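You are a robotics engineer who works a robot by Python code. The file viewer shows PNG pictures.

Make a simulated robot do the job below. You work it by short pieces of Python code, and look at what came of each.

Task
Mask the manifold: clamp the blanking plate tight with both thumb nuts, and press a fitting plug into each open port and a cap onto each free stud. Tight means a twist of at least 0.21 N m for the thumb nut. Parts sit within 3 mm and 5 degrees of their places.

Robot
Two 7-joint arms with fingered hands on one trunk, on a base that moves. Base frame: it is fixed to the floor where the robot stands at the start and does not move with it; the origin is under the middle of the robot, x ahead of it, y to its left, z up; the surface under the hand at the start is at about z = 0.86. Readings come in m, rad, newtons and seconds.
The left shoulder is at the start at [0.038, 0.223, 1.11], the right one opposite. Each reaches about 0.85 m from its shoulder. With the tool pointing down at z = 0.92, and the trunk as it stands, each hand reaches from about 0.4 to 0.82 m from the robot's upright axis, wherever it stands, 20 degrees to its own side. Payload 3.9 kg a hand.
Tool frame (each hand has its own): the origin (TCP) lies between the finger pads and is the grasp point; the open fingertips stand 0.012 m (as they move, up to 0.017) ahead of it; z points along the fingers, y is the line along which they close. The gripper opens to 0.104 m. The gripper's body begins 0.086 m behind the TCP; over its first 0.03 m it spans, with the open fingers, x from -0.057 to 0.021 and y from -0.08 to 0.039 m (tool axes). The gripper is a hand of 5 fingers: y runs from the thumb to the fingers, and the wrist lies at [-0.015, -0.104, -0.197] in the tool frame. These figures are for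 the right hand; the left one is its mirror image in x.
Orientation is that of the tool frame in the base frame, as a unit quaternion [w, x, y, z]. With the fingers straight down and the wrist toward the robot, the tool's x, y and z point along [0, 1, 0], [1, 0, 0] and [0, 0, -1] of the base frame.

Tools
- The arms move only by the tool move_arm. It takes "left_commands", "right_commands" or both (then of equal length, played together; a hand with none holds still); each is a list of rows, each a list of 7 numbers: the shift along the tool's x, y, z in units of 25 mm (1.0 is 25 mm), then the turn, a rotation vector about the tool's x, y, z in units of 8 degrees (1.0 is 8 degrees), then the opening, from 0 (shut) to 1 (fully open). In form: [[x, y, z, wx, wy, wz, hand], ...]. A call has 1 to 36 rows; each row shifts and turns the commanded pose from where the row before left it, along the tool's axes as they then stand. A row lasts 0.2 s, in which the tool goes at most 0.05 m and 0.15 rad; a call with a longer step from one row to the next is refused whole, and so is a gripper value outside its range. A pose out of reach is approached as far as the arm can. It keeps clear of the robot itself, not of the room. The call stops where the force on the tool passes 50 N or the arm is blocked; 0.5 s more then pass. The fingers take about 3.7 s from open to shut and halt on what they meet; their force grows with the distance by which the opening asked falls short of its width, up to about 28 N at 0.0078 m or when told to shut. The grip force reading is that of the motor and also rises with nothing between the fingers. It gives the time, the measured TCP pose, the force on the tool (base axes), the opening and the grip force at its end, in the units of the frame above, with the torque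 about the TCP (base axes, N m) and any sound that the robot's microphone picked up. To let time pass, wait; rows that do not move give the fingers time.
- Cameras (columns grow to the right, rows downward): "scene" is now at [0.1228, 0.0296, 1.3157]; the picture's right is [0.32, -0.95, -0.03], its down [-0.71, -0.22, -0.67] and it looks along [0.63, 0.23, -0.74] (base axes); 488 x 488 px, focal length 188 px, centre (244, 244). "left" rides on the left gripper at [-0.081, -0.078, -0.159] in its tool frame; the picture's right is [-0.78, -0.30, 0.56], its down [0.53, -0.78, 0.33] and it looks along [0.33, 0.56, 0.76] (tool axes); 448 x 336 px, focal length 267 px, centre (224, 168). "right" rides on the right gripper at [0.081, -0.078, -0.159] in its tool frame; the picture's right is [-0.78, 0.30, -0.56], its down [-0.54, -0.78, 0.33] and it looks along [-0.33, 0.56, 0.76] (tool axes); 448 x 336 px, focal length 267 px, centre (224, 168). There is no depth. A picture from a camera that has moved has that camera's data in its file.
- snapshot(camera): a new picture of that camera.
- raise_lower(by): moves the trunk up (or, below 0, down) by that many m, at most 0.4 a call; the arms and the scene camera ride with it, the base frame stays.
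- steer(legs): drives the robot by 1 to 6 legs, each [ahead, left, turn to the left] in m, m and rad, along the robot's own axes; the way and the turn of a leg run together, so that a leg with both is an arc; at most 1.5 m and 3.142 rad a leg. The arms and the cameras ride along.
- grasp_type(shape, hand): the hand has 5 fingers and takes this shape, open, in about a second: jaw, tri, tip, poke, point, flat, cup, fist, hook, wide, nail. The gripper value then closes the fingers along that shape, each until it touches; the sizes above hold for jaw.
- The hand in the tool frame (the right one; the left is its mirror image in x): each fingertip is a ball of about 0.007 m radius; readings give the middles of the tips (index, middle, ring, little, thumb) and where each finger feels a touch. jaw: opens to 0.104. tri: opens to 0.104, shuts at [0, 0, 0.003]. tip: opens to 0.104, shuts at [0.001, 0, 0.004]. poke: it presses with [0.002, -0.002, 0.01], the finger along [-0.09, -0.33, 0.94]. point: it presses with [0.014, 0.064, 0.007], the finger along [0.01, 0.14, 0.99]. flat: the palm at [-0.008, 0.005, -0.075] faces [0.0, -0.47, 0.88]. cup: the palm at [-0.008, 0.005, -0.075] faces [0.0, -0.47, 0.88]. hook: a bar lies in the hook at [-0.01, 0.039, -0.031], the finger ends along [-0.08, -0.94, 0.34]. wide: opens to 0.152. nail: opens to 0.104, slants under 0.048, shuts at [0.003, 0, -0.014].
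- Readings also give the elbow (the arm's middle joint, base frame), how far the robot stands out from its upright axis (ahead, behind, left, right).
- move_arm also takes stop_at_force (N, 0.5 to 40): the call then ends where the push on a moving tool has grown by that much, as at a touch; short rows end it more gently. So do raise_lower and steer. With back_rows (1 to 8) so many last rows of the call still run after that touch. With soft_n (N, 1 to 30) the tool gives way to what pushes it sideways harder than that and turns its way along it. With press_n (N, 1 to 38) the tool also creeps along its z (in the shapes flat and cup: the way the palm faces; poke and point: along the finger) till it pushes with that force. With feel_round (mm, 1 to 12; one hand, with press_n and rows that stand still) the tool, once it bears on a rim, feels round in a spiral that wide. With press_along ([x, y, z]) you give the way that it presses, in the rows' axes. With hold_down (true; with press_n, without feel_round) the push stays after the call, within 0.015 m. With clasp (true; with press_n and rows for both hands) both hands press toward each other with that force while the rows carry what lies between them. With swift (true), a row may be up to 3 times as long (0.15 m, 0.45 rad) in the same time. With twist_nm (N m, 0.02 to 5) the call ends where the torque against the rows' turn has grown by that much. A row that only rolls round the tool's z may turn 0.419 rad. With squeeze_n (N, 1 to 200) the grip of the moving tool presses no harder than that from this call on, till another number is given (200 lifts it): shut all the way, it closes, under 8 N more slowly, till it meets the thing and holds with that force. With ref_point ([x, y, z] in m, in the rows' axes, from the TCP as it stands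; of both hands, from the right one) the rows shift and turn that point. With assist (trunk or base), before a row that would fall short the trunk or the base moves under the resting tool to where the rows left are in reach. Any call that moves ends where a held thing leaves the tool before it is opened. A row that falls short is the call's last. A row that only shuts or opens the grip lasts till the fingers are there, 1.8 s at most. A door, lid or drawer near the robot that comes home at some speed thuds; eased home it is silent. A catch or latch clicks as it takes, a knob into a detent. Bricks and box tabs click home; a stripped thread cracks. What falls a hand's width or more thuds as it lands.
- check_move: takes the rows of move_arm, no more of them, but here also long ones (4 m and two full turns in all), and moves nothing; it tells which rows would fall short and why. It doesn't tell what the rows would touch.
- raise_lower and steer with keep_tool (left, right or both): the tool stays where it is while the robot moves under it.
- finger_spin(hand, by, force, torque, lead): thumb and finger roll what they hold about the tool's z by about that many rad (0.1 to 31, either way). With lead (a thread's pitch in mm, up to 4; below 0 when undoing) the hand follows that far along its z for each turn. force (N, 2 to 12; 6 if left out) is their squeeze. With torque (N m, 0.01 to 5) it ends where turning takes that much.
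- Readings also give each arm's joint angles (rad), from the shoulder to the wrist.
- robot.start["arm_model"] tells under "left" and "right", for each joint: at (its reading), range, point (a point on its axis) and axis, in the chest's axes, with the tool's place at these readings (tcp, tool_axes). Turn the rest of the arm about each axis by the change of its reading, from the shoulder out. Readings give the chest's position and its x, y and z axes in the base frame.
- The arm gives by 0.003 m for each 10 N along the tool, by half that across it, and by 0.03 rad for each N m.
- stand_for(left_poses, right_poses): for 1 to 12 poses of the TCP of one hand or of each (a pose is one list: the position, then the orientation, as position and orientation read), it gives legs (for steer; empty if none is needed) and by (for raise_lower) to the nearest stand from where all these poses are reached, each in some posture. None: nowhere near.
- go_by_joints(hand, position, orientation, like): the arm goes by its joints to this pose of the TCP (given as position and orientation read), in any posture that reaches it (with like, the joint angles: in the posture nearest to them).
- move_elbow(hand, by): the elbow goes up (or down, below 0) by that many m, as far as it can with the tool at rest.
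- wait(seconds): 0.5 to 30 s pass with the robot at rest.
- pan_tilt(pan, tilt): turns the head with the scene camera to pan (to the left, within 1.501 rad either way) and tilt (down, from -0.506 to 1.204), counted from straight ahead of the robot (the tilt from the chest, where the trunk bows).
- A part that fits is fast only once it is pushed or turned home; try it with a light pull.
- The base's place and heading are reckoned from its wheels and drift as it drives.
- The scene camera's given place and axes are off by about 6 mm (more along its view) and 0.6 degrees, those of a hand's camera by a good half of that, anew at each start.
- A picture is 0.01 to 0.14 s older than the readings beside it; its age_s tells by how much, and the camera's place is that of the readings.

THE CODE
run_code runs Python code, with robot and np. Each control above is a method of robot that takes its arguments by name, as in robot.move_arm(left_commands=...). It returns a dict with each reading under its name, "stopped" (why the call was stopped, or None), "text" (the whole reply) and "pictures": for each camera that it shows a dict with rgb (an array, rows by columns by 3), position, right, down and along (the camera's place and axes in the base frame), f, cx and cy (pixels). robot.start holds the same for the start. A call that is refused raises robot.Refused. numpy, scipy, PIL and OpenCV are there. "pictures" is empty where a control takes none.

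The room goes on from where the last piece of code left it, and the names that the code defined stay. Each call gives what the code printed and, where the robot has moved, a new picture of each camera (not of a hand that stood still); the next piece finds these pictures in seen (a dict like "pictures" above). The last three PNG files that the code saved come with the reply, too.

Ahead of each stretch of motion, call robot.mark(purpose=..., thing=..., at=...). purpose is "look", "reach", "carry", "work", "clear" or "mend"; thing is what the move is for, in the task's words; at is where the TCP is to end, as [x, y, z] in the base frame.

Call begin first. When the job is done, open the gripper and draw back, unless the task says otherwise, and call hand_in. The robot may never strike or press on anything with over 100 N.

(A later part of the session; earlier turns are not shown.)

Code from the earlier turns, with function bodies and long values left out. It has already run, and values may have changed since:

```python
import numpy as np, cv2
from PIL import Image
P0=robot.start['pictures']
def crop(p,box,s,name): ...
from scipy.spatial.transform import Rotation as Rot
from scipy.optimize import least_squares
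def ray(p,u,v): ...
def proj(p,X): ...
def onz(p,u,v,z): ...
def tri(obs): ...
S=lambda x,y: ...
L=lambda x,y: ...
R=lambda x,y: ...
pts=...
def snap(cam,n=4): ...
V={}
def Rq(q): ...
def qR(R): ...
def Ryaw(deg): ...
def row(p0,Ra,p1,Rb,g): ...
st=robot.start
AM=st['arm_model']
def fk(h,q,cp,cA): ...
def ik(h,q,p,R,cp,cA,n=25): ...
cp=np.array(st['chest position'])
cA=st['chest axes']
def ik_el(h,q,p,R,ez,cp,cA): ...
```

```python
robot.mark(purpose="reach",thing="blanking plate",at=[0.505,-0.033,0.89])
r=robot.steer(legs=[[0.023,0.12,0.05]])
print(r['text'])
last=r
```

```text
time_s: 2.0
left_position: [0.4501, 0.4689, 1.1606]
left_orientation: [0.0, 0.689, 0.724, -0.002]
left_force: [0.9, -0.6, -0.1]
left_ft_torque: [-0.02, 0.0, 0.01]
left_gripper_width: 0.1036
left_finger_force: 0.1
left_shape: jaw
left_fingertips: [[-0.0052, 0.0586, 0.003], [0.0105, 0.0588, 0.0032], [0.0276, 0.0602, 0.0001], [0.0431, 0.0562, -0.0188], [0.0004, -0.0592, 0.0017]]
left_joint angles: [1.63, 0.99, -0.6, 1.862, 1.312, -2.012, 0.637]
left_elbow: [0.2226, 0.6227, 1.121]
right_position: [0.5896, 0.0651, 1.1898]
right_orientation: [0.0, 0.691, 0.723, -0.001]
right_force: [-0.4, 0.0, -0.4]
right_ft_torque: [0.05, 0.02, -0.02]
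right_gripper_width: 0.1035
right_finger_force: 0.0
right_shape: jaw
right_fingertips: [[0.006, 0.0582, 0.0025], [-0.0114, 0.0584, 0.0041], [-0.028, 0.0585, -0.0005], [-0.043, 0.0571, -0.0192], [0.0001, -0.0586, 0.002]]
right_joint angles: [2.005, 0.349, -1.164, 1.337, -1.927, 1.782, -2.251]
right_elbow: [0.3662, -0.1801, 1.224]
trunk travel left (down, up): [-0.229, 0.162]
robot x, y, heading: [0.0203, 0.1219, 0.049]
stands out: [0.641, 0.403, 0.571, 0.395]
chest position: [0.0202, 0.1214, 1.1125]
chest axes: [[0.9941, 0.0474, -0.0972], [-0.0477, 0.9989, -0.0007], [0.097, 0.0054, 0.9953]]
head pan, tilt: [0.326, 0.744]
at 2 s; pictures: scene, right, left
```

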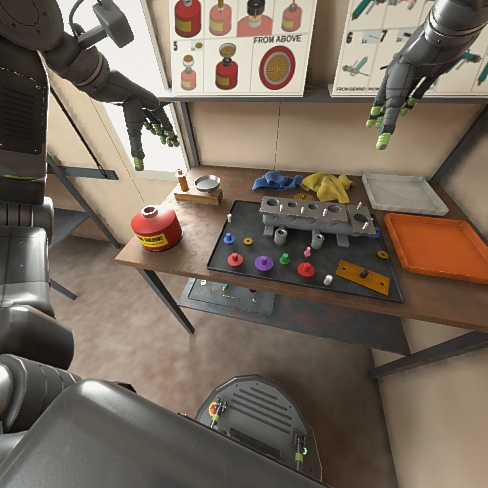

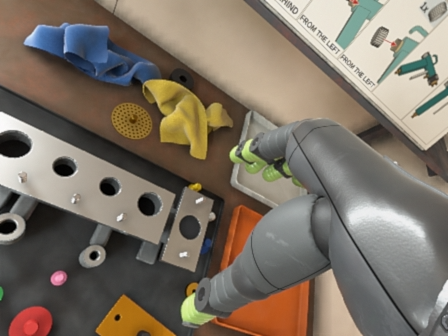

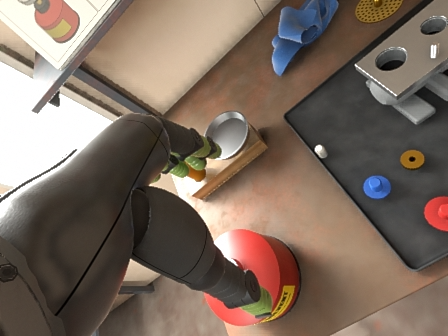

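```python
from scipy.interpolate import CubicSpline
from scipy.ndimage import gaussian_filter1d
def view(name,cam,n=5):
    q=snap(cam,n)
    if cam!='scene':
        q['tcp']=np.array(last[cam+'_position']);q['R']=Rq(last[cam+'_orientation']);q['tips']=np.array(last[cam+'_fingertips'])
    V[name]=q;return q
for c in ['left','right']:
    V[c+'0']['tcp']=np.array(st[c+'_position']);V[c+'0']['R']=Rq(st[c+'_orientation'])
for c in ['scene','left','right']: view(c+'1',c)
CMD={h:dict(p=np.array(last[h+'_position']),R=Rq(last[h+'_orientation']),g=1.0) for h in ['left','right']}
def yaw_of(R): y=R.apply([0,1,0]);return np.degrees(np.arctan2(y[1],y[0]))
def show(r,h):
    R=Rq(r[h+'_orientation'])
    print(h,'t',r['time_s'],'stop',r['stopped'],'p',r[h+'_position'],'cmd',CMD[h]['p'].round(4),'yaw %.1f'%yaw_of(R),'z',R.apply([0,0,1]).round(3),'\n  F',r[h+'_force'],'T',r[h+'_ft_torque'],'w',r[h+'_gripper_width'],'ff',r[h+'_finger_force'],'q',r[h+'_joint angles'],'el',r[h+'_elbow'],'\n  tips',r[h+'_fingertips'])
    for k,v in r.items():
        if k not in st: print('  *',k,v)
def path(h,wps,v=0.2,w=0.55,blend=0.03,n=None):
    # wps: list of (p,R or None,g or None); smooth rows through them
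    P=[CMD[h]['p']];Rs=[CMD[h]['R']];G=[CMD[h]['g']]
    for p,R,g in wps:
        P.append(np.array(p,float));Rs.append(Rs[-1] if R is None else R);G.append(G[-1] if g is None else g)
    W=[(R*Rs[0].inv()).as_rotvec() for R in Rs]
    X=np.c_[np.array(P),np.array(W),G]
    T=np.r_[0,np.cumsum([max(np.linalg.norm(X[i+1,:3]-X[i,:3])/v,np.linalg.norm(X[i+1,3:6]-X[i,3:6])/w,abs(G[i+1]-G[i])*2.5,1e-3) for i in range(len(X)-1)])]
    dt=0.005;tt=np.arange(-1.5,T[-1]+1.5,dt)
    Y=np.stack([np.interp(tt,T,X[:,j]) for j in range(7)],1)
    k=max(int(0.2/dt),1);ker=np.hanning(2*k+3)[1:-1];ker/=ker.sum()
    Y=np.stack([np.convolve(np.pad(Y[:,j],k,'edge'),ker,'valid') for j in range(7)],1)
    if n is None: n=max(2,int(np.ceil((T[-1]+0.3)/0.2)))
    ts=np.linspace(-0.15,T[-1]+0.15,n+1)[1:]
    Z=np.stack([np.interp(ts,tt,Y[:,j]) for j in range(7)],1);Z[-1]=X[-1]
    rows=[];p=P[0];R=Rs[0]
    for z in Z:
        R2=Rot.from_rotvec(z[3:6])*Rs[0];rows.append(row(p,R,z[:3],R2,np.clip(z[6],0,1)));p=z[:3];R=R2
    return rows,dict(p=P[-1],R=Rs[-1],g=G[-1])
def sync(h):
    CMD[h]['p']=np.array(last[h+'_position']);CMD[h]['R']=Rq(last[h+'_orientation'])
def go(h,wps,v=0.2,w=0.55,chk=True,hold=0,**kw):
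    global last
    rows,end=path(h,wps,v,w)
    rows+= [[0]*6+[end['g']]]*hold
    if chk:
        c=robot.check_move(**{h+'_commands':rows})
        if 'every row is in reach' not in c: print('NOT RUN',c['text']);raise RuntimeError('reach')
    r=robot.move_arm(**{h+'_commands':rows},**kw);last=r;CMD[h]=end
    show(r,h)
    if r['stopped'] or 'press_n' in kw: sync(h)
    return r
robot.mark(purpose="reach",thing="blanking plate",at=[0.505,-0.033,0.89])
last=robot.grasp_type(shape='tri',hand='right')
go('right',[([0.525,0.01,1.05],Ryaw(22),0.6)])
view('right2','right');crop(V['right2'],(0,0,448,336),3,'a.png')
```

```text
right t 5.5 stop None p [0.5235, 0.0096, 1.0516] cmd [0.525 0.01  1.05 ] yaw 22.3 z [-0.004 -0.002 -1.   ] 
  F [0.4, -0.6, -0.5] T [0.04, 0.04, -0.01] w 0.0622 ff 0.1 q [1.682, 0.759, -1.124, 1.93, -1.866, 1.546, -2.368] el [0.3291, -0.3019, 1.1246] 
  tips [[0.0092, 0.0385, 0.0038], [-0.0093, 0.0375, 0.0041], [-0.0253, -0.0062, -0.0554], [-0.0362, -0.0073, -0.0609], [0.0, -0.0391, 0.0031]]
  * right joints allow a turn about the tool's z of [2.967, -0.524]
at 5 s; pictures: scene, right, a.png
```

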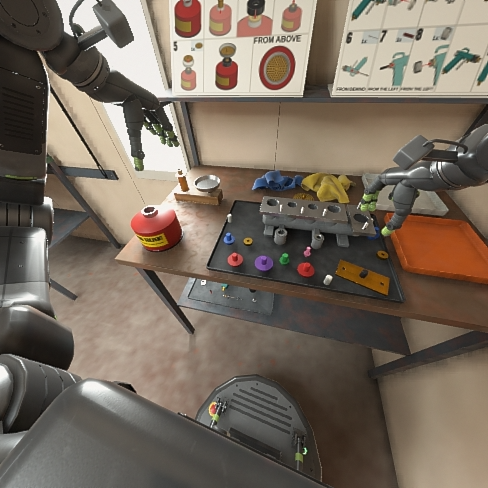

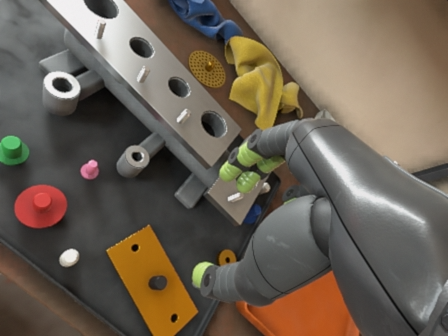

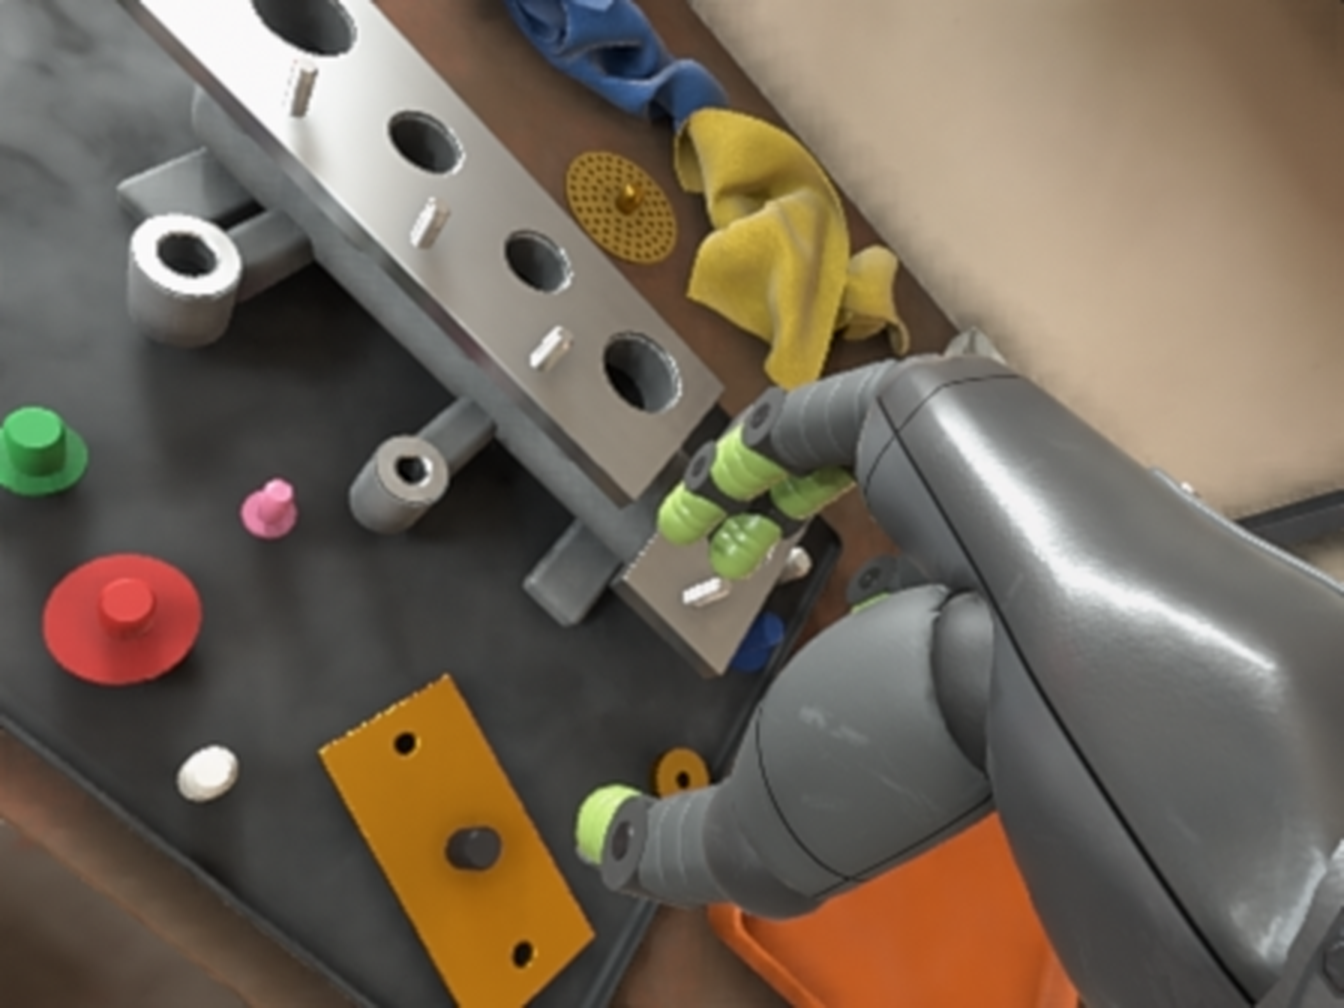

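```python
go('right',[([0.505,-0.033,0.94],Ryaw(35),0.42)])
view('right3','right');crop(V['right3'],(0,0,448,336),3,'a.png');crop(V['right1'],(0,60,260,336),4,'b.png')
```

```text
right t 6.9 stop None p [0.5032, -0.0341, 0.9414] cmd [ 0.505 -0.033  0.94 ] yaw 35.2 z [-0.004 -0.003 -1.   ] 
  F [-0.8, -0.6, 0.2] T [-0.04, -0.01, 0.04] w 0.0438 ff 0.1 q [1.408, 1.0, -1.154, 2.065, -1.89, 1.234, -2.662] el [0.2733, -0.3552, 1.0682] 
  tips [[0.009, 0.0286, 0.004], [-0.0091, 0.0285, 0.004], [-0.0258, -0.0065, -0.0556], [-0.0359, -0.0075, -0.0619], [0.0, -0.0292, 0.003]]
  * right joints allow a turn about the tool's z of [5.934, -0.175]
at 7 s; pictures: scene, right, a.png, b.png
```

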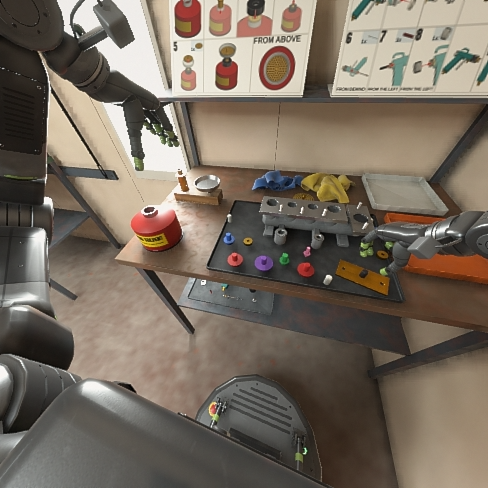

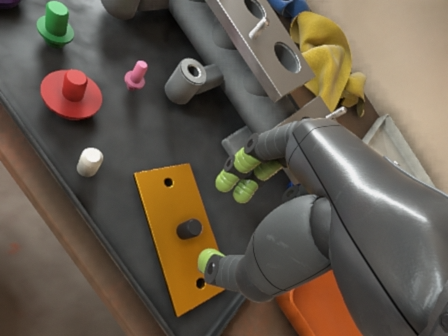

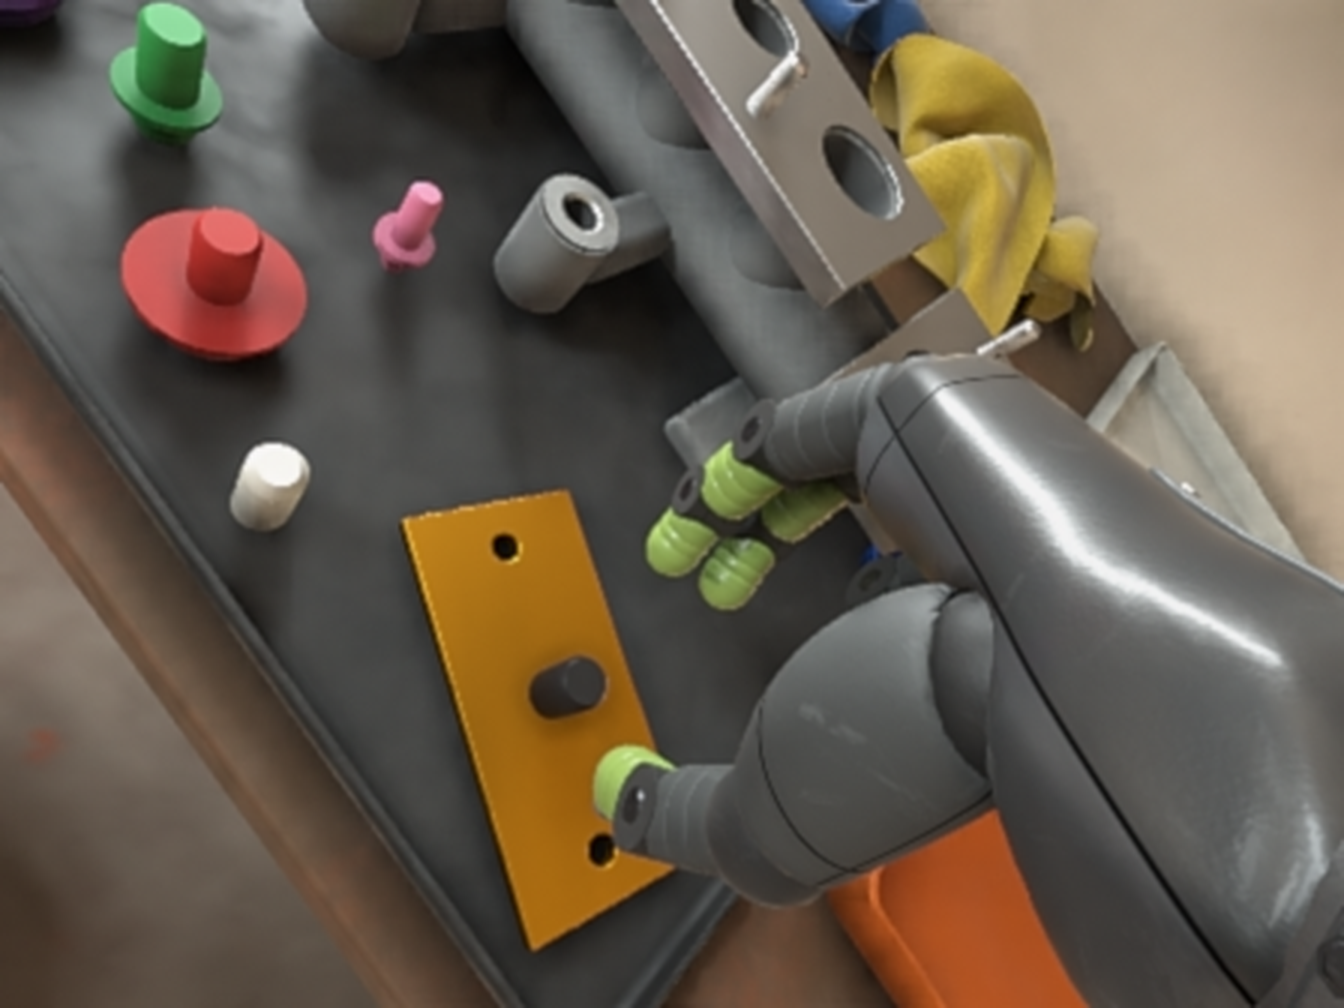

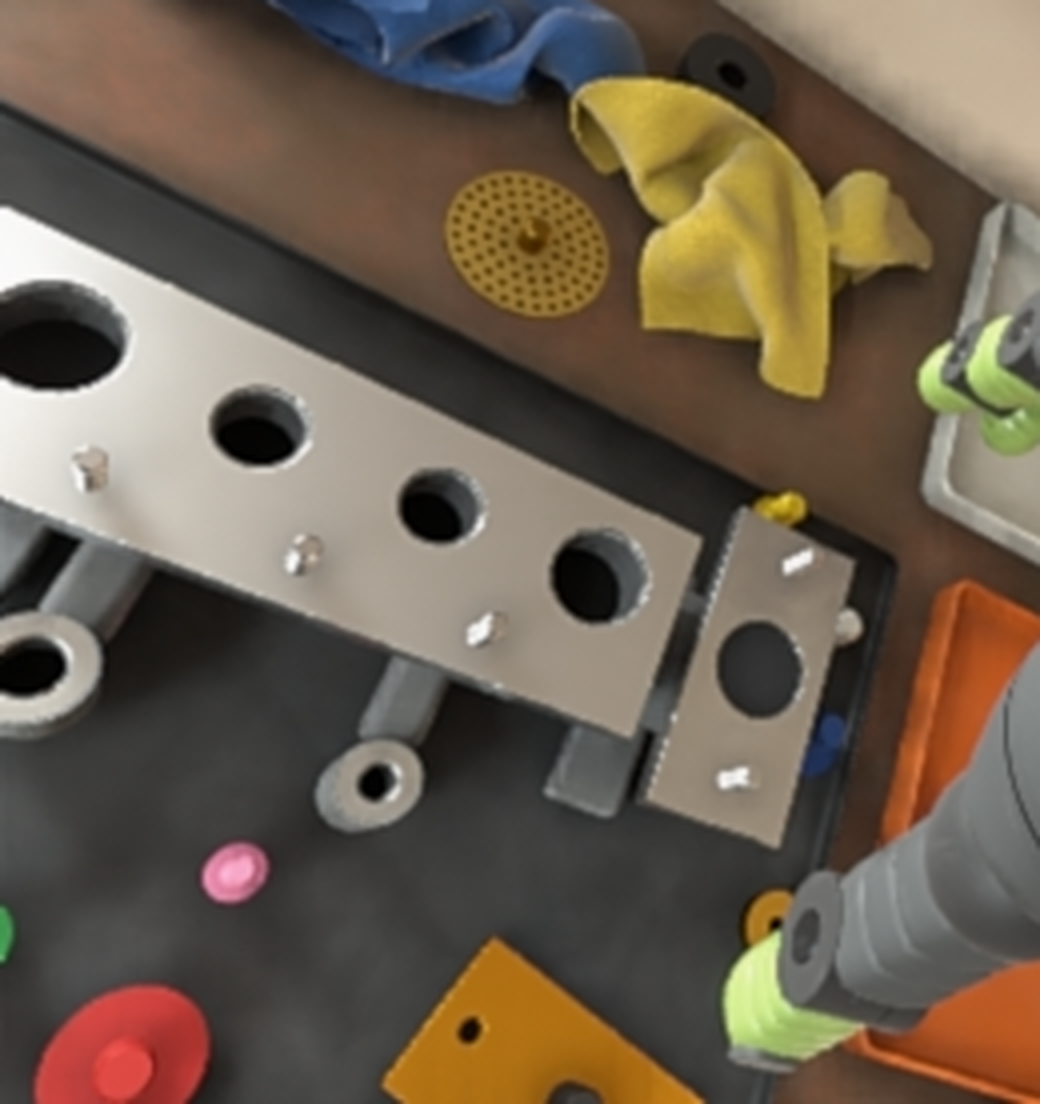

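```python
OBS={}
def add(vn,ox,oy,sc,d):
    for k,(x,y) in d.items(): OBS[(vn,k)]=(ox+x/sc,oy+y/sc)
for k,o in pts.items():
    for p,u,v in o:
        vn=[c for c in P0 if P0[c] is p][0]+'0';OBS[(vn,k)]=(u,v)
add('right0',0,50,4,dict(A=(167,751),B=(22,892),C=(449,947),D=(340,1100)))
add('right1',0,60,4,dict(p2=(261,425),p3=(443,506),p4=(602,576),s2=(377,782),cFR=(630,738),cBR=(702,539),fl=(761,669),flFL=(641,797),flFR=(779,849),flBL=(741,507),flBR=(855,565),ph1=(470,1030),A=(495,937),B=(383,1085),red2=(123,1072),pink=(236,872)))
add('right2',0,0,3,dict(p2=(427,142),p3=(538,261),p4=(643,372),s1=(186,255),s2=(413,468),cFR=(633,499),cBR=(724,386),flFL=(621,577),flFR=(719,672),ph1=(405,743),ph2=(523,953),A=(449,674),B=(319,752),C=(595,935),red2=(127,601),pink=(280,490),grn=(35,427),nut2=(684,779),knob=(481,847)))
add('right3',0,0,3,dict(p4=(864,172),s2=(582,212),cFR=(843,289),cBR=(946,228),flBL=(957,288),ph1=(506,548),ph2=(601,850),A=(568,490),B=(402,519),D=(533,951),red2=(229,233),pink=(425,195),grn=(172,26),knob=(583,681)))
MNT={c:np.zeros(6) for c in ['scene','left','right']};DV={};BASE0=np.zeros(3)
def cam(vn,mnt=None,dv=None,b0=None):
    p=V[vn];m=(MNT[p['cam']] if mnt is None else mnt)+(DV.get(vn,np.zeros(6)) if dv is None else dv)
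    if 'A' not in p: p['A']=Rot.from_matrix(np.c_[p['right'],p['down'],p['along']]).as_matrix()
    A=p['A'];o=p['position']+A@m[:3];A=A@cv2.Rodrigues(m[3:])[0]
    if vn in('scene0','left0','right0'):
        b=BASE0 if b0 is None else b0;Rz=cv2.Rodrigues(np.array([0,0,b[2]]))[0];o=Rz@o+[b[0],b[1],0];A=Rz@A
    return dict(position=o,right=A[:,0],down=A[:,1],along=A[:,2],f=p['f'],cx=p['cx'],cy=p['cy'],rgb=p['rgb'])
def ba():
    global BASE0
    vs=sorted({v for v,k in OBS});ks=sorted({k for v,k in OBS if sum(kk==k for _,kk in OBS)>1})
    X0=np.array([tri([(cam(v),*OBS[(v,k)]) for v in vs if (v,k) in OBS])[0] for k in ks])
    cs=list(MNT)
    def un(x): return dict(zip(cs,x[:18].reshape(3,6))),x[18:21],dict(zip(vs,x[21:21+6*len(vs)].reshape(-1,6))),dict(zip(ks,x[21+6*len(vs):].reshape(-1,3)))
    def f(x):
        m,b,dv,X=un(x);res=[]
        for v in vs:
            c=cam(v,m[V[v]['cam']],dv[v],b);kk=[k for k in ks if (v,k) in OBS]
            res+=list(((proj(c,np.array([X[k] for k in kk]))-[OBS[(v,k)] for k in kk])/0.35).ravel())
            res+=list(dv[v]/([.0003]*3+[.001]*3))
        for c in cs: res+=list(m[c]/([.005]*3+[.008]*3 if c=='scene' else [.003]*3+[.005]*3))
        res+=list(b/[.005,.005,.01]);return np.array(res)
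    s_=least_squares(f,np.r_[np.zeros(21+6*len(vs)),X0.ravel()],loss='soft_l1',x_scale=.001)
    m,BASE0,dv,X=un(s_.x);MNT.update(m);DV.update(dv)
    sd=np.sqrt(np.diag(np.linalg.inv(s_.jac.T@s_.jac)));ms,bs,_,Xs=un(sd)
    print('rms',np.sqrt(np.mean(s_.fun**2)),'base',BASE0)
    for c in cs: print(c,m[c],ms[c])
    for k in ks: print(k,X[k],Xs[k])
    return X
LM=ba()
```

```text
rms 0.7139101933691449 base [0.0003 0.0025 0.0004]
scene [ 0.0015  0.0039 -0.008   0.0044  0.0018  0.0017] [0.0032 0.004  0.0028 0.0059 0.0049 0.004 ]
left [-0.0002  0.0003 -0.0013  0.0042  0.0011 -0.0016] [0.0023 0.0024 0.0024 0.0054 0.0043 0.0037]
right [-0.0017 -0.0026  0.0016  0.0035 -0.0009  0.0033] [0.0022 0.0022 0.0022 0.0035 0.0037 0.0034]
A [0.5495 0.0248 0.8719] [0.0017 0.0018 0.0031]
B [0.4927 0.0353 0.8707] [0.0017 0.0019 0.0032]
C [ 0.5265 -0.0991  0.8729] [0.0017 0.0019 0.0038]
D [ 0.4699 -0.0891  0.8715] [0.0017 0.0019 0.0035]
blue1 [0.5065 0.3645 0.9036] [0.0026 0.0026 0.0043]
cBL [0.6635 0.2997 0.9577] [0.0035 0.0024 0.0042]
cBR [0.6997 0.0494 0.9593] [0.0018 0.0019 0.003 ]
cFL [0.583  0.2869 0.9545] [0.0027 0.0022 0.0039]
cFR [0.6182 0.0375 0.9589] [0.0017 0.0018 0.0029]
cap1 [0.6026 0.4047 0.8955] [0.0035 0.0032 0.0051]
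fl [ 0.6753 -0.0064  0.9371] [0.002  0.0019 0.0038]
flBL [0.7363 0.0332 0.9337] [0.0019 0.0019 0.0031]
flBR [ 0.7428 -0.0265  0.9375] [0.0022 0.002  0.0037]
flFL [0.6087 0.014  0.9304] [0.0017 0.0018 0.0035]
flFR [ 0.6165 -0.0454  0.9347] [0.0018 0.0018 0.0033]
grn [0.4842 0.178  0.9027] [0.0019 0.002  0.0029]
knob [ 0.5095 -0.0314  0.8925] [0.0017 0.0018 0.0031]
nut1 [0.5225 0.3048 0.8781] [0.0025 0.0024 0.0042]
nut2 [ 0.5998 -0.0843  0.8821] [0.0019 0.0019 0.0037]
p1 [0.6346 0.2609 0.9612] [0.0032 0.0022 0.0041]
p2 [0.6461 0.2    0.9589] [0.0019 0.002  0.003 ]
p3 [0.654  0.1383 0.9604] [0.0019 0.0019 0.003 ]
p4 [0.6636 0.0766 0.9601] [0.0017 0.0019 0.0029]
ph1 [0.5185 0.0153 0.8708] [0.0017 0.0018 0.0031]
ph2 [ 0.501  -0.0794  0.8712] [0.0017 0.0018 0.0032]
pink [0.5319 0.121  0.9028] [0.0018 0.0019 0.0029]
pur [0.4546 0.2313 0.9032] [0.0022 0.0021 0.0037]
red1 [0.4386 0.3143 0.9023] [0.0024 0.0023 0.0039]
red2 [0.4722 0.1149 0.9027] [0.0018 0.002  0.0029]
s1 [0.5559 0.2087 0.9175] [0.002  0.0021 0.0031]
s2 [0.573  0.0999 0.9175] [0.0017 0.0019 0.0029]
at 7 s; pictures: none, as the robot has not moved
```

```python
def circ(c,r,n=60,ax=None):
    t=np.linspace(0,2*np.pi,n,endpoint=False)
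    a=np.array([0,0,1.]) if ax is None else np.array(ax)/np.linalg.norm(ax)
    e1=np.cross([0,1,0],a);e1/=np.linalg.norm(e1);e2=np.cross(a,e1)
    return np.array(c)+r*(np.outer(np.cos(t),e1)+np.outer(np.sin(t),e2))
def ov(vn,box,s,name,curves=(),pts_=(),gain=1,c=None):
    c=c or cam(vn);im=np.array(Image.fromarray(V[vn]['rgb']).crop(box).resize(((box[2]-box[0])*s,(box[3]-box[1])*s),Image.BICUBIC))
    if gain!=1: im=(255*(im/255.)**(1/gain)).astype(np.uint8)
    for X in curves:
        uv=((proj(c,X)-box[:2])*s-.5)*16
        cv2.polylines(im,[uv.astype(np.int32)],len(X)>2,(0,255,255),1,cv2.LINE_AA,4)
    for uv in pts_:
        cv2.circle(im,tuple(int(a) for a in (np.array(uv)-box[:2])*s),1,(255,0,255),-1)
    if name: Image.fromarray(im).save(name)
    return im
def tipc(vn,r=.007):
    v=V[vn];c=cam(vn);return [circ(X,r,ax=X-c['position']) for X in v['tcp']+v['R'].apply(v['tips'][[0,1,4]])]
ov('right3',(160,140,280,300),7,'a.png',tipc('right3')+[circ(LM['knob'],.007),circ(LM['knob']-[0,0,.021],.007)],gain=1.3)
```

```text
at 7 s; pictures: a.png
```

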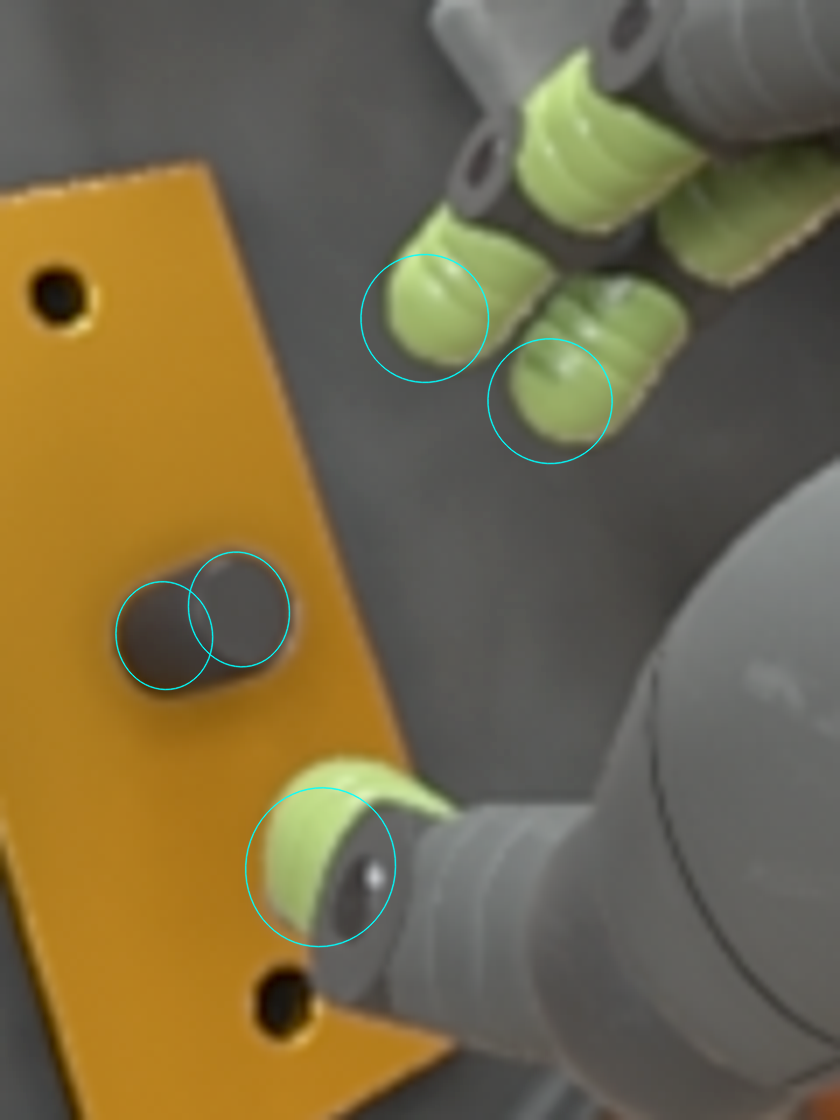

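```python
TOBS=[('right3',V['right3']['tips'][0],(160+446/7,140+303/7),1.5),('right3',V['right3']['tips'][1],(160+572/7,140+382/7),1.5)]
LEVEL=[['A','B','C','D','ph1','ph2'],['p1','p2','p3','p4','cFR','cBR'],['fl','flBR','flFR','flBL']]
def ba(pr=True):
    global BASE0
    vs=sorted({v for v,k in OBS}|{t[0] for t in TOBS});ks=sorted({k for v,k in OBS if sum(kk==k for _,kk in OBS)>1})
    X0=np.array([tri([(cam(v),*OBS[(v,k)]) for v in vs if (v,k) in OBS])[0] for k in ks])
    cs=list(MNT)
    def un(x): return dict(zip(cs,x[:18].reshape(3,6))),x[18:21],dict(zip(vs,x[21:21+6*len(vs)].reshape(-1,6))),dict(zip(ks,x[21+6*len(vs):].reshape(-1,3)))
    def f(x):
        m,b,dv,X=un(x);res=[];C={}
        for v in vs:
            c=C[v]=cam(v,m[V[v]['cam']],dv[v],b);kk=[k for k in ks if (v,k) in OBS]
            if kk: res+=list(((proj(c,np.array([X[k] for k in kk]))-[OBS[(v,k)] for k in kk])/0.35).ravel())
            res+=list(dv[v]/([.0003]*3+[.001]*3))
        for v,pt,uv,sg in TOBS: res+=list((proj(C[v],V[v]['tcp']+V[v]['R'].apply(pt))-uv)/sg)
        for g in LEVEL:
            z=np.array([X[k][2] for k in g]);res+=list((z-z.mean())/.0005)
        for c in cs: res+=list(m[c]/([.005]*3+[.008]*3 if c=='scene' else [.003]*3+[.005]*3))
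        res+=list(b/[.005,.005,.01]);return np.array(res)
    s_=least_squares(f,np.r_[np.zeros(21+6*len(vs)),X0.ravel()],loss='soft_l1',x_scale=.001)
    m,BASE0,dv,X=un(s_.x);MNT.update(m);DV.update(dv)
    sd=np.sqrt(np.diag(np.linalg.inv(s_.jac.T@s_.jac)));ms,bs,_,Xs=un(sd)
    print('rms',np.sqrt(np.mean(s_.fun**2)),'base',BASE0)
    for c in cs: print(c,m[c],ms[c])
    if pr:
        for k in ks: print(k,X[k],Xs[k])
    return X
LM=ba()
```

```text
rms 0.7341735286138861 base [0.0005 0.0021 0.0002]
scene [ 0.0013  0.0051 -0.0076  0.0016  0.0011  0.0017] [0.0029 0.0036 0.0027 0.0055 0.0046 0.0036]
left [ 0.0007  0.0014 -0.0003  0.0016  0.0018 -0.0011] [0.0021 0.0022 0.0022 0.0042 0.0042 0.0035]
right [-0.0038 -0.0009  0.0029  0.0038 -0.0005  0.0025] [0.0011 0.0012 0.0021 0.0029 0.0032 0.0031]
A [0.5487 0.0244 0.8683] [0.0015 0.0009 0.002 ]
B [0.4916 0.0349 0.868 ] [0.0014 0.0009 0.002 ]
C [ 0.5259 -0.1002  0.8682] [0.0014 0.001  0.002 ]
D [ 0.469  -0.0898  0.8682] [0.0014 0.0009 0.002 ]
blue1 [0.5054 0.3648 0.9005] [0.0024 0.0019 0.0035]
cBL [0.6629 0.3    0.9542] [0.0033 0.0015 0.0034]
cBR [0.6987 0.0492 0.9566] [0.0015 0.0011 0.0018]
cFL [0.5822 0.2871 0.9513] [0.0026 0.0014 0.0032]
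cFR [0.617  0.0373 0.9563] [0.0014 0.0009 0.0018]
cap1 [0.6017 0.4052 0.8919] [0.0033 0.0024 0.0043]
fl [ 0.6755 -0.0071  0.9317] [0.0015 0.0011 0.0021]
flBL [0.735  0.033  0.9314] [0.0017 0.0012 0.0021]
flBR [ 0.7438 -0.0273  0.9318] [0.0018 0.0013 0.0021]
flFL [0.6078 0.0137 0.9273] [0.0015 0.0009 0.0028]
flFR [ 0.6156 -0.0458  0.9316] [0.0015 0.001  0.0021]
grn [0.483  0.1779 0.8997] [0.0016 0.0011 0.0018]
knob [ 0.5086 -0.0319  0.8894] [0.0014 0.0008 0.0022]
nut1 [0.5213 0.305  0.875 ] [0.0022 0.0015 0.0034]
nut2 [ 0.5991 -0.0849  0.8789] [0.0017 0.0011 0.0029]
p1 [0.6349 0.2611 0.9567] [0.002  0.0013 0.0018]
p2 [0.6447 0.1998 0.9564] [0.0017 0.0011 0.0018]
p3 [0.6534 0.1382 0.9569] [0.0016 0.001  0.0018]
p4 [0.6628 0.0764 0.9569] [0.0015 0.001  0.0018]
ph1 [0.5174 0.0149 0.868 ] [0.0014 0.0009 0.002 ]
ph2 [ 0.5    -0.0799  0.8681] [0.0014 0.0009 0.002 ]
pink [0.5308 0.1208 0.8998] [0.0015 0.001  0.0018]
pur [0.4533 0.2312 0.9005] [0.0018 0.0012 0.003 ]
red1 [0.4372 0.3144 0.8996] [0.002  0.0015 0.0032]
red2 [0.471  0.1146 0.8997] [0.0015 0.001  0.0018]
s1 [0.5549 0.2087 0.9144] [0.0017 0.0012 0.0021]
s2 [0.572  0.0997 0.9146] [0.0015 0.0009 0.0018]
at 7 s; pictures: none, as the robot has not moved
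```

```python
sync('right')
robot.mark(purpose="reach",thing="blanking plate",at=[0.5087,-0.0323,0.884])
go('right',[([0.5087,-0.0323,0.905],Ryaw(35),0.32),([0.5087,-0.0323,0.884],None,0.27)],v=0.08)
view('right4','right')
def grip(h,g,n=1,**kw):
    global last
    last=robot.move_arm(**{h+'_commands':[[0]*6+[g]]*n},**kw);CMD[h]['g']=g;show(last,h);return last
ov('right4',(130,100,310,320),5,'a.png',tipc('right4')+[circ(LM['knob'],.0075),circ(LM['knob']-[0,0,.021],.0075),circ(LM['ph1'],.004),np.array([LM[k] for k in 'ABDC'])],gain=1.3);
```

```text
right t 8.7 stop None p [0.5106, -0.03, 0.8825] cmd [ 0.5087 -0.0323  0.884 ] yaw 35.2 z [ 0.006 -0.001 -1.   ] 
  F [0.5, 1.1, 0.2] T [0.0, -0.01, 0.02] w 0.0267 ff 0.2 q [1.292, 0.99, -1.208, 2.042, -2.025, 1.117, -2.653] el [0.2656, -0.3542, 1.0454] 
  tips [[0.0075, 0.0197, 0.0043], [-0.0085, 0.0211, 0.0037], [-0.0258, -0.0065, -0.0556], [-0.0359, -0.0075, -0.0619], [0.0001, -0.0203, 0.0035]]
  * right joints allow a turn about the tool's z of [5.76, -0.175]
at 9 s; pictures: scene, right, a.png
```

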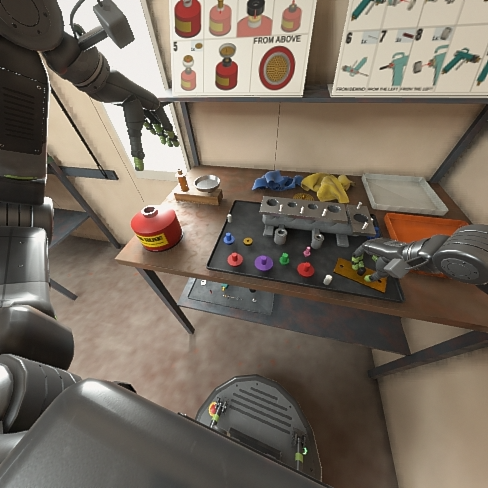

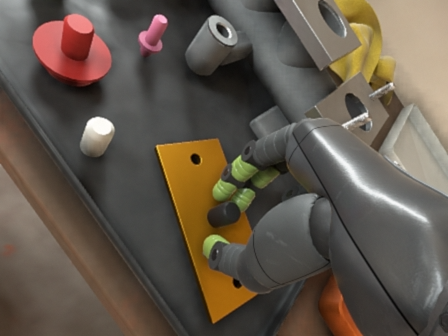

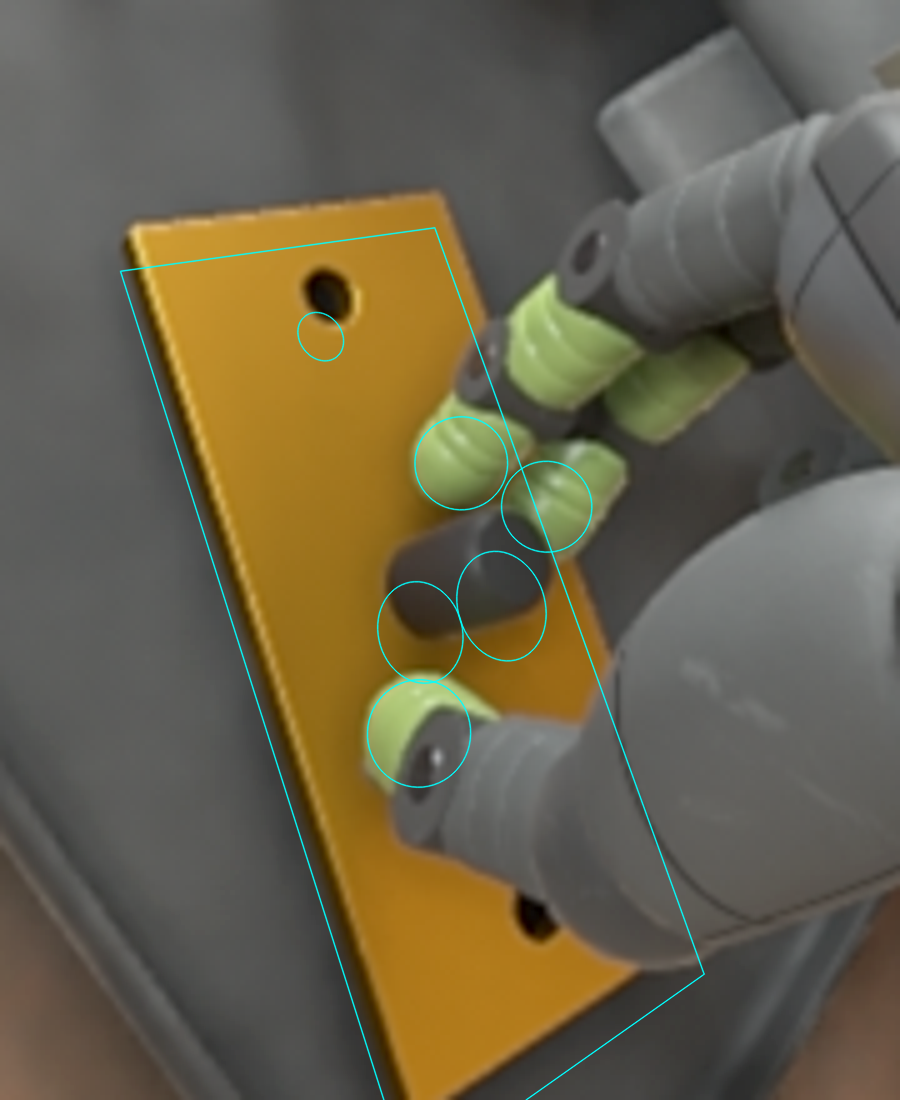

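```python
ov('right4',(0,0,448,336),3,'a.png',[circ(LM[k],.003) for k in ['red2','pink','s2','p4','cFR','cBR','flBL','flFL','fl','A','B','D','ph1']]);
for vn in ['right0','right1','right2','right3','right4']:
    v=V[vn];print(vn,v['R'].inv().apply(v['position']-v['tcp']),v['R'].inv().apply(v['along']),v['R'].inv().apply(v['right']),v['age_s'],v['sd'],DV.get(vn))
print(seen['right']['position'],last['pictures']['right']['position'] if 'right' in last['pictures'] else None,V['right4']['position'])
print(last['text'])
```

```text
right0 [ 0.0798 -0.0773 -0.1584] [-0.3342  0.556   0.7611] [-0.7762  0.2956 -0.5568] 0.035 10.534566257375864 [ 0.     -0.0001 -0.     -0.0001  0.0002 -0.    ]
right1 [ 0.0817 -0.0772 -0.1591] [-0.3323  0.5554  0.7624] [-0.776   0.2985 -0.5557] 0.043 4.372752168327727 [-0.      0.      0.     -0.0001 -0.0002 -0.0004]
right2 [ 0.0809 -0.078  -0.1588] [-0.3351  0.5543  0.7618] [-0.7751  0.2974 -0.5574] 0.04 2.6283133389569566 [ 0.0001 -0.      0.0001  0.0003  0.0007  0.0007]
right3 [ 0.0802 -0.077  -0.1592] [-0.3356  0.5557  0.7606] [-0.7761  0.2945 -0.5577] 0.039 3.3252844537359527 [-0.0002  0.     -0.0001  0.     -0.0007 -0.    ]
right4 [ 0.0805 -0.0791 -0.1603] [-0.3326  0.5549  0.7626] [-0.7773  0.2966 -0.5548] 0.03 3.89409068748986 None
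[ 0.3985 -0.0097  1.0421] None [ 0.3985 -0.0097  1.0421]
time_s: 8.7
left_position: [0.4496, 0.471, 1.1603]
left_orientation: [0.0, 0.69, 0.724, -0.002]
left_force: [-0.1, -0.4, 0.3]
left_ft_torque: [-0.04, 0.0, 0.0]
left_gripper_width: 0.1036
left_finger_force: 0.0
left_shape: jaw
left_fingertips: [[-0.0052, 0.0586, 0.003], [0.0105, 0.0588, 0.0032], [0.0276, 0.0602, 0.0001], [0.0431, 0.0562, -0.0188], [0.0004, -0.0592, 0.0017]]
left_joint angles: [1.63, 0.991, -0.6, 1.859, 1.311, -2.011, 0.634]
left_elbow: [0.2255, 0.6228, 1.1201]
right_position: [0.5106, -0.03, 0.8825]
right_orientation: [0.003, 0.46, 0.888, 0.001]
right_force: [0.5, 1.1, 0.2]
right_ft_torque: [0.0, -0.01, 0.02]
right_gripper_width: 0.0267
right_finger_force: 0.2
right_shape: tri
right_fingertips: [[0.0075, 0.0197, 0.0043], [-0.0085, 0.0211, 0.0037], [-0.0258, -0.0065, -0.0556], [-0.0359, -0.0075, -0.0619], [0.0001, -0.0203, 0.0035]]
right_joint angles: [1.292, 0.99, -1.208, 2.042, -2.025, 1.117, -2.653]
right_elbow: [0.2656, -0.3542, 1.0454]
right joints allow a turn about the tool's z of: [5.76, -0.175]
trunk travel left (down, up): [-0.229, 0.162]
robot x, y, heading: [0.0202, 0.1218, 0.049]
stands out: [0.54, 0.403, 0.571, 0.559]
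chest position: [0.0207, 0.1225, 1.1135]
chest axes: [[0.9942, 0.0475, -0.0966], [-0.0477, 0.9989, -0.0003], [0.0965, 0.0049, 0.9953]]
head pan, tilt: [0.326, 0.744]
at 9 s; pictures: a.png
```

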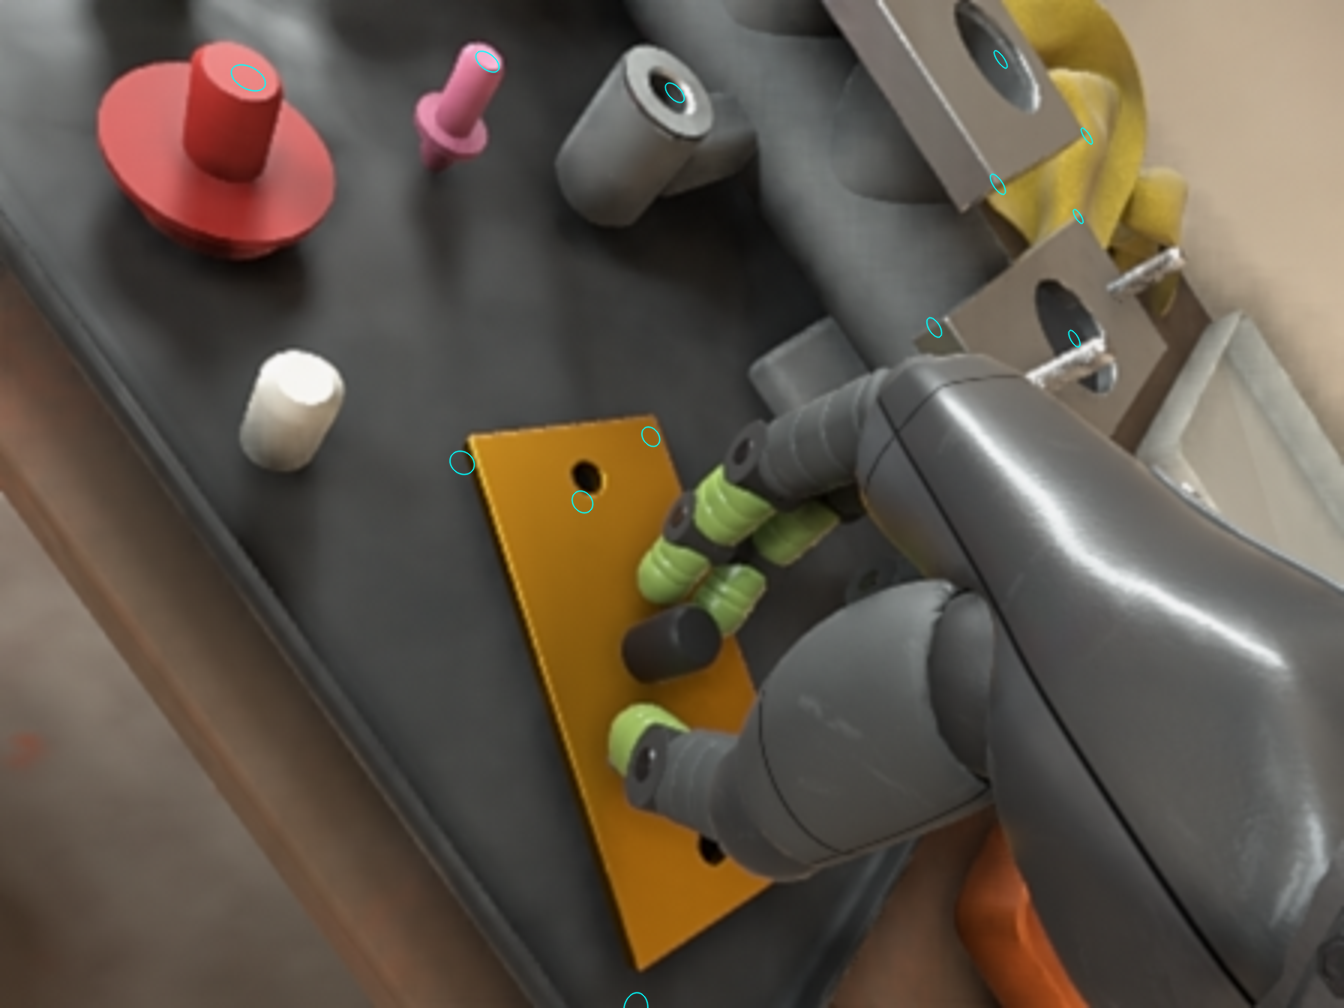

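```python
d4=dict(red2=(237,71),pink=(484,58),s2=(669,92),p4=(998,56),cFR=(997,183),cBR=(1086,136),flBL=(1079,219),fl=(1075,336),A=(655,415),B=(468,436),D=(640,970),ph1=(589,479))
def pnp(vn,d,ox=0,oy=0,sc=3,sg=(.01,.03)):
    ks=list(d);X=np.array([LM[k] for k in ks]);uv=np.array([d[k] for k in ks])/sc+[ox,oy]
    f=lambda x:np.r_[(proj(cam(vn,dv=x),X)-uv).ravel()/.4,x/([sg[0]]*3+[sg[1]]*3)]
    s_=least_squares(f,np.zeros(6));print(s_.x,dict(zip(ks,(s_.fun[:-6]*.4).reshape(-1,2).round(1).tolist())));return s_.x
pnp('right4',d4);pnp('right4',{k:v for k,v in d4.items() if k not in ['A','B','D','ph1']})
view('scene4','scene')
a=ov('scene1',(320,245,410,305),10,None);b=ov('scene4',(320,245,410,305),10,None)
Image.fromarray(np.vstack([a,b])).save('a.png')
```

```text
[ 0.0033  0.0066 -0.0037  0.0108 -0.0133 -0.0021] {'red2': [7.3, -0.8], 'pink': [2.4, -0.6], 's2': [1.7, -1.8], 'p4': [-0.7, -0.6], 'cFR': [-2.0, -3.0], 'cBR': [-1.0, -1.9], 'flBL': [-0.7, -2.5], 'fl': [-1.2, -2.1], 'A': [-1.5, 2.9], 'B': [-1.2, 3.0], 'D': [-3.1, 3.1], 'ph1': [-2.2, 2.2]}
[ 0.0016  0.0024  0.0027  0.0119 -0.0025  0.0009] {'red2': [0.3, 0.1], 'pink': [-0.8, 0.2], 's2': [0.5, -0.5], 'p4': [0.3, 0.6], 'cFR': [-0.2, -0.7], 'cBR': [0.1, -0.2], 'flBL': [-0.3, -0.5], 'fl': [0.0, 1.0]}
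at 9 s; pictures: a.png
```

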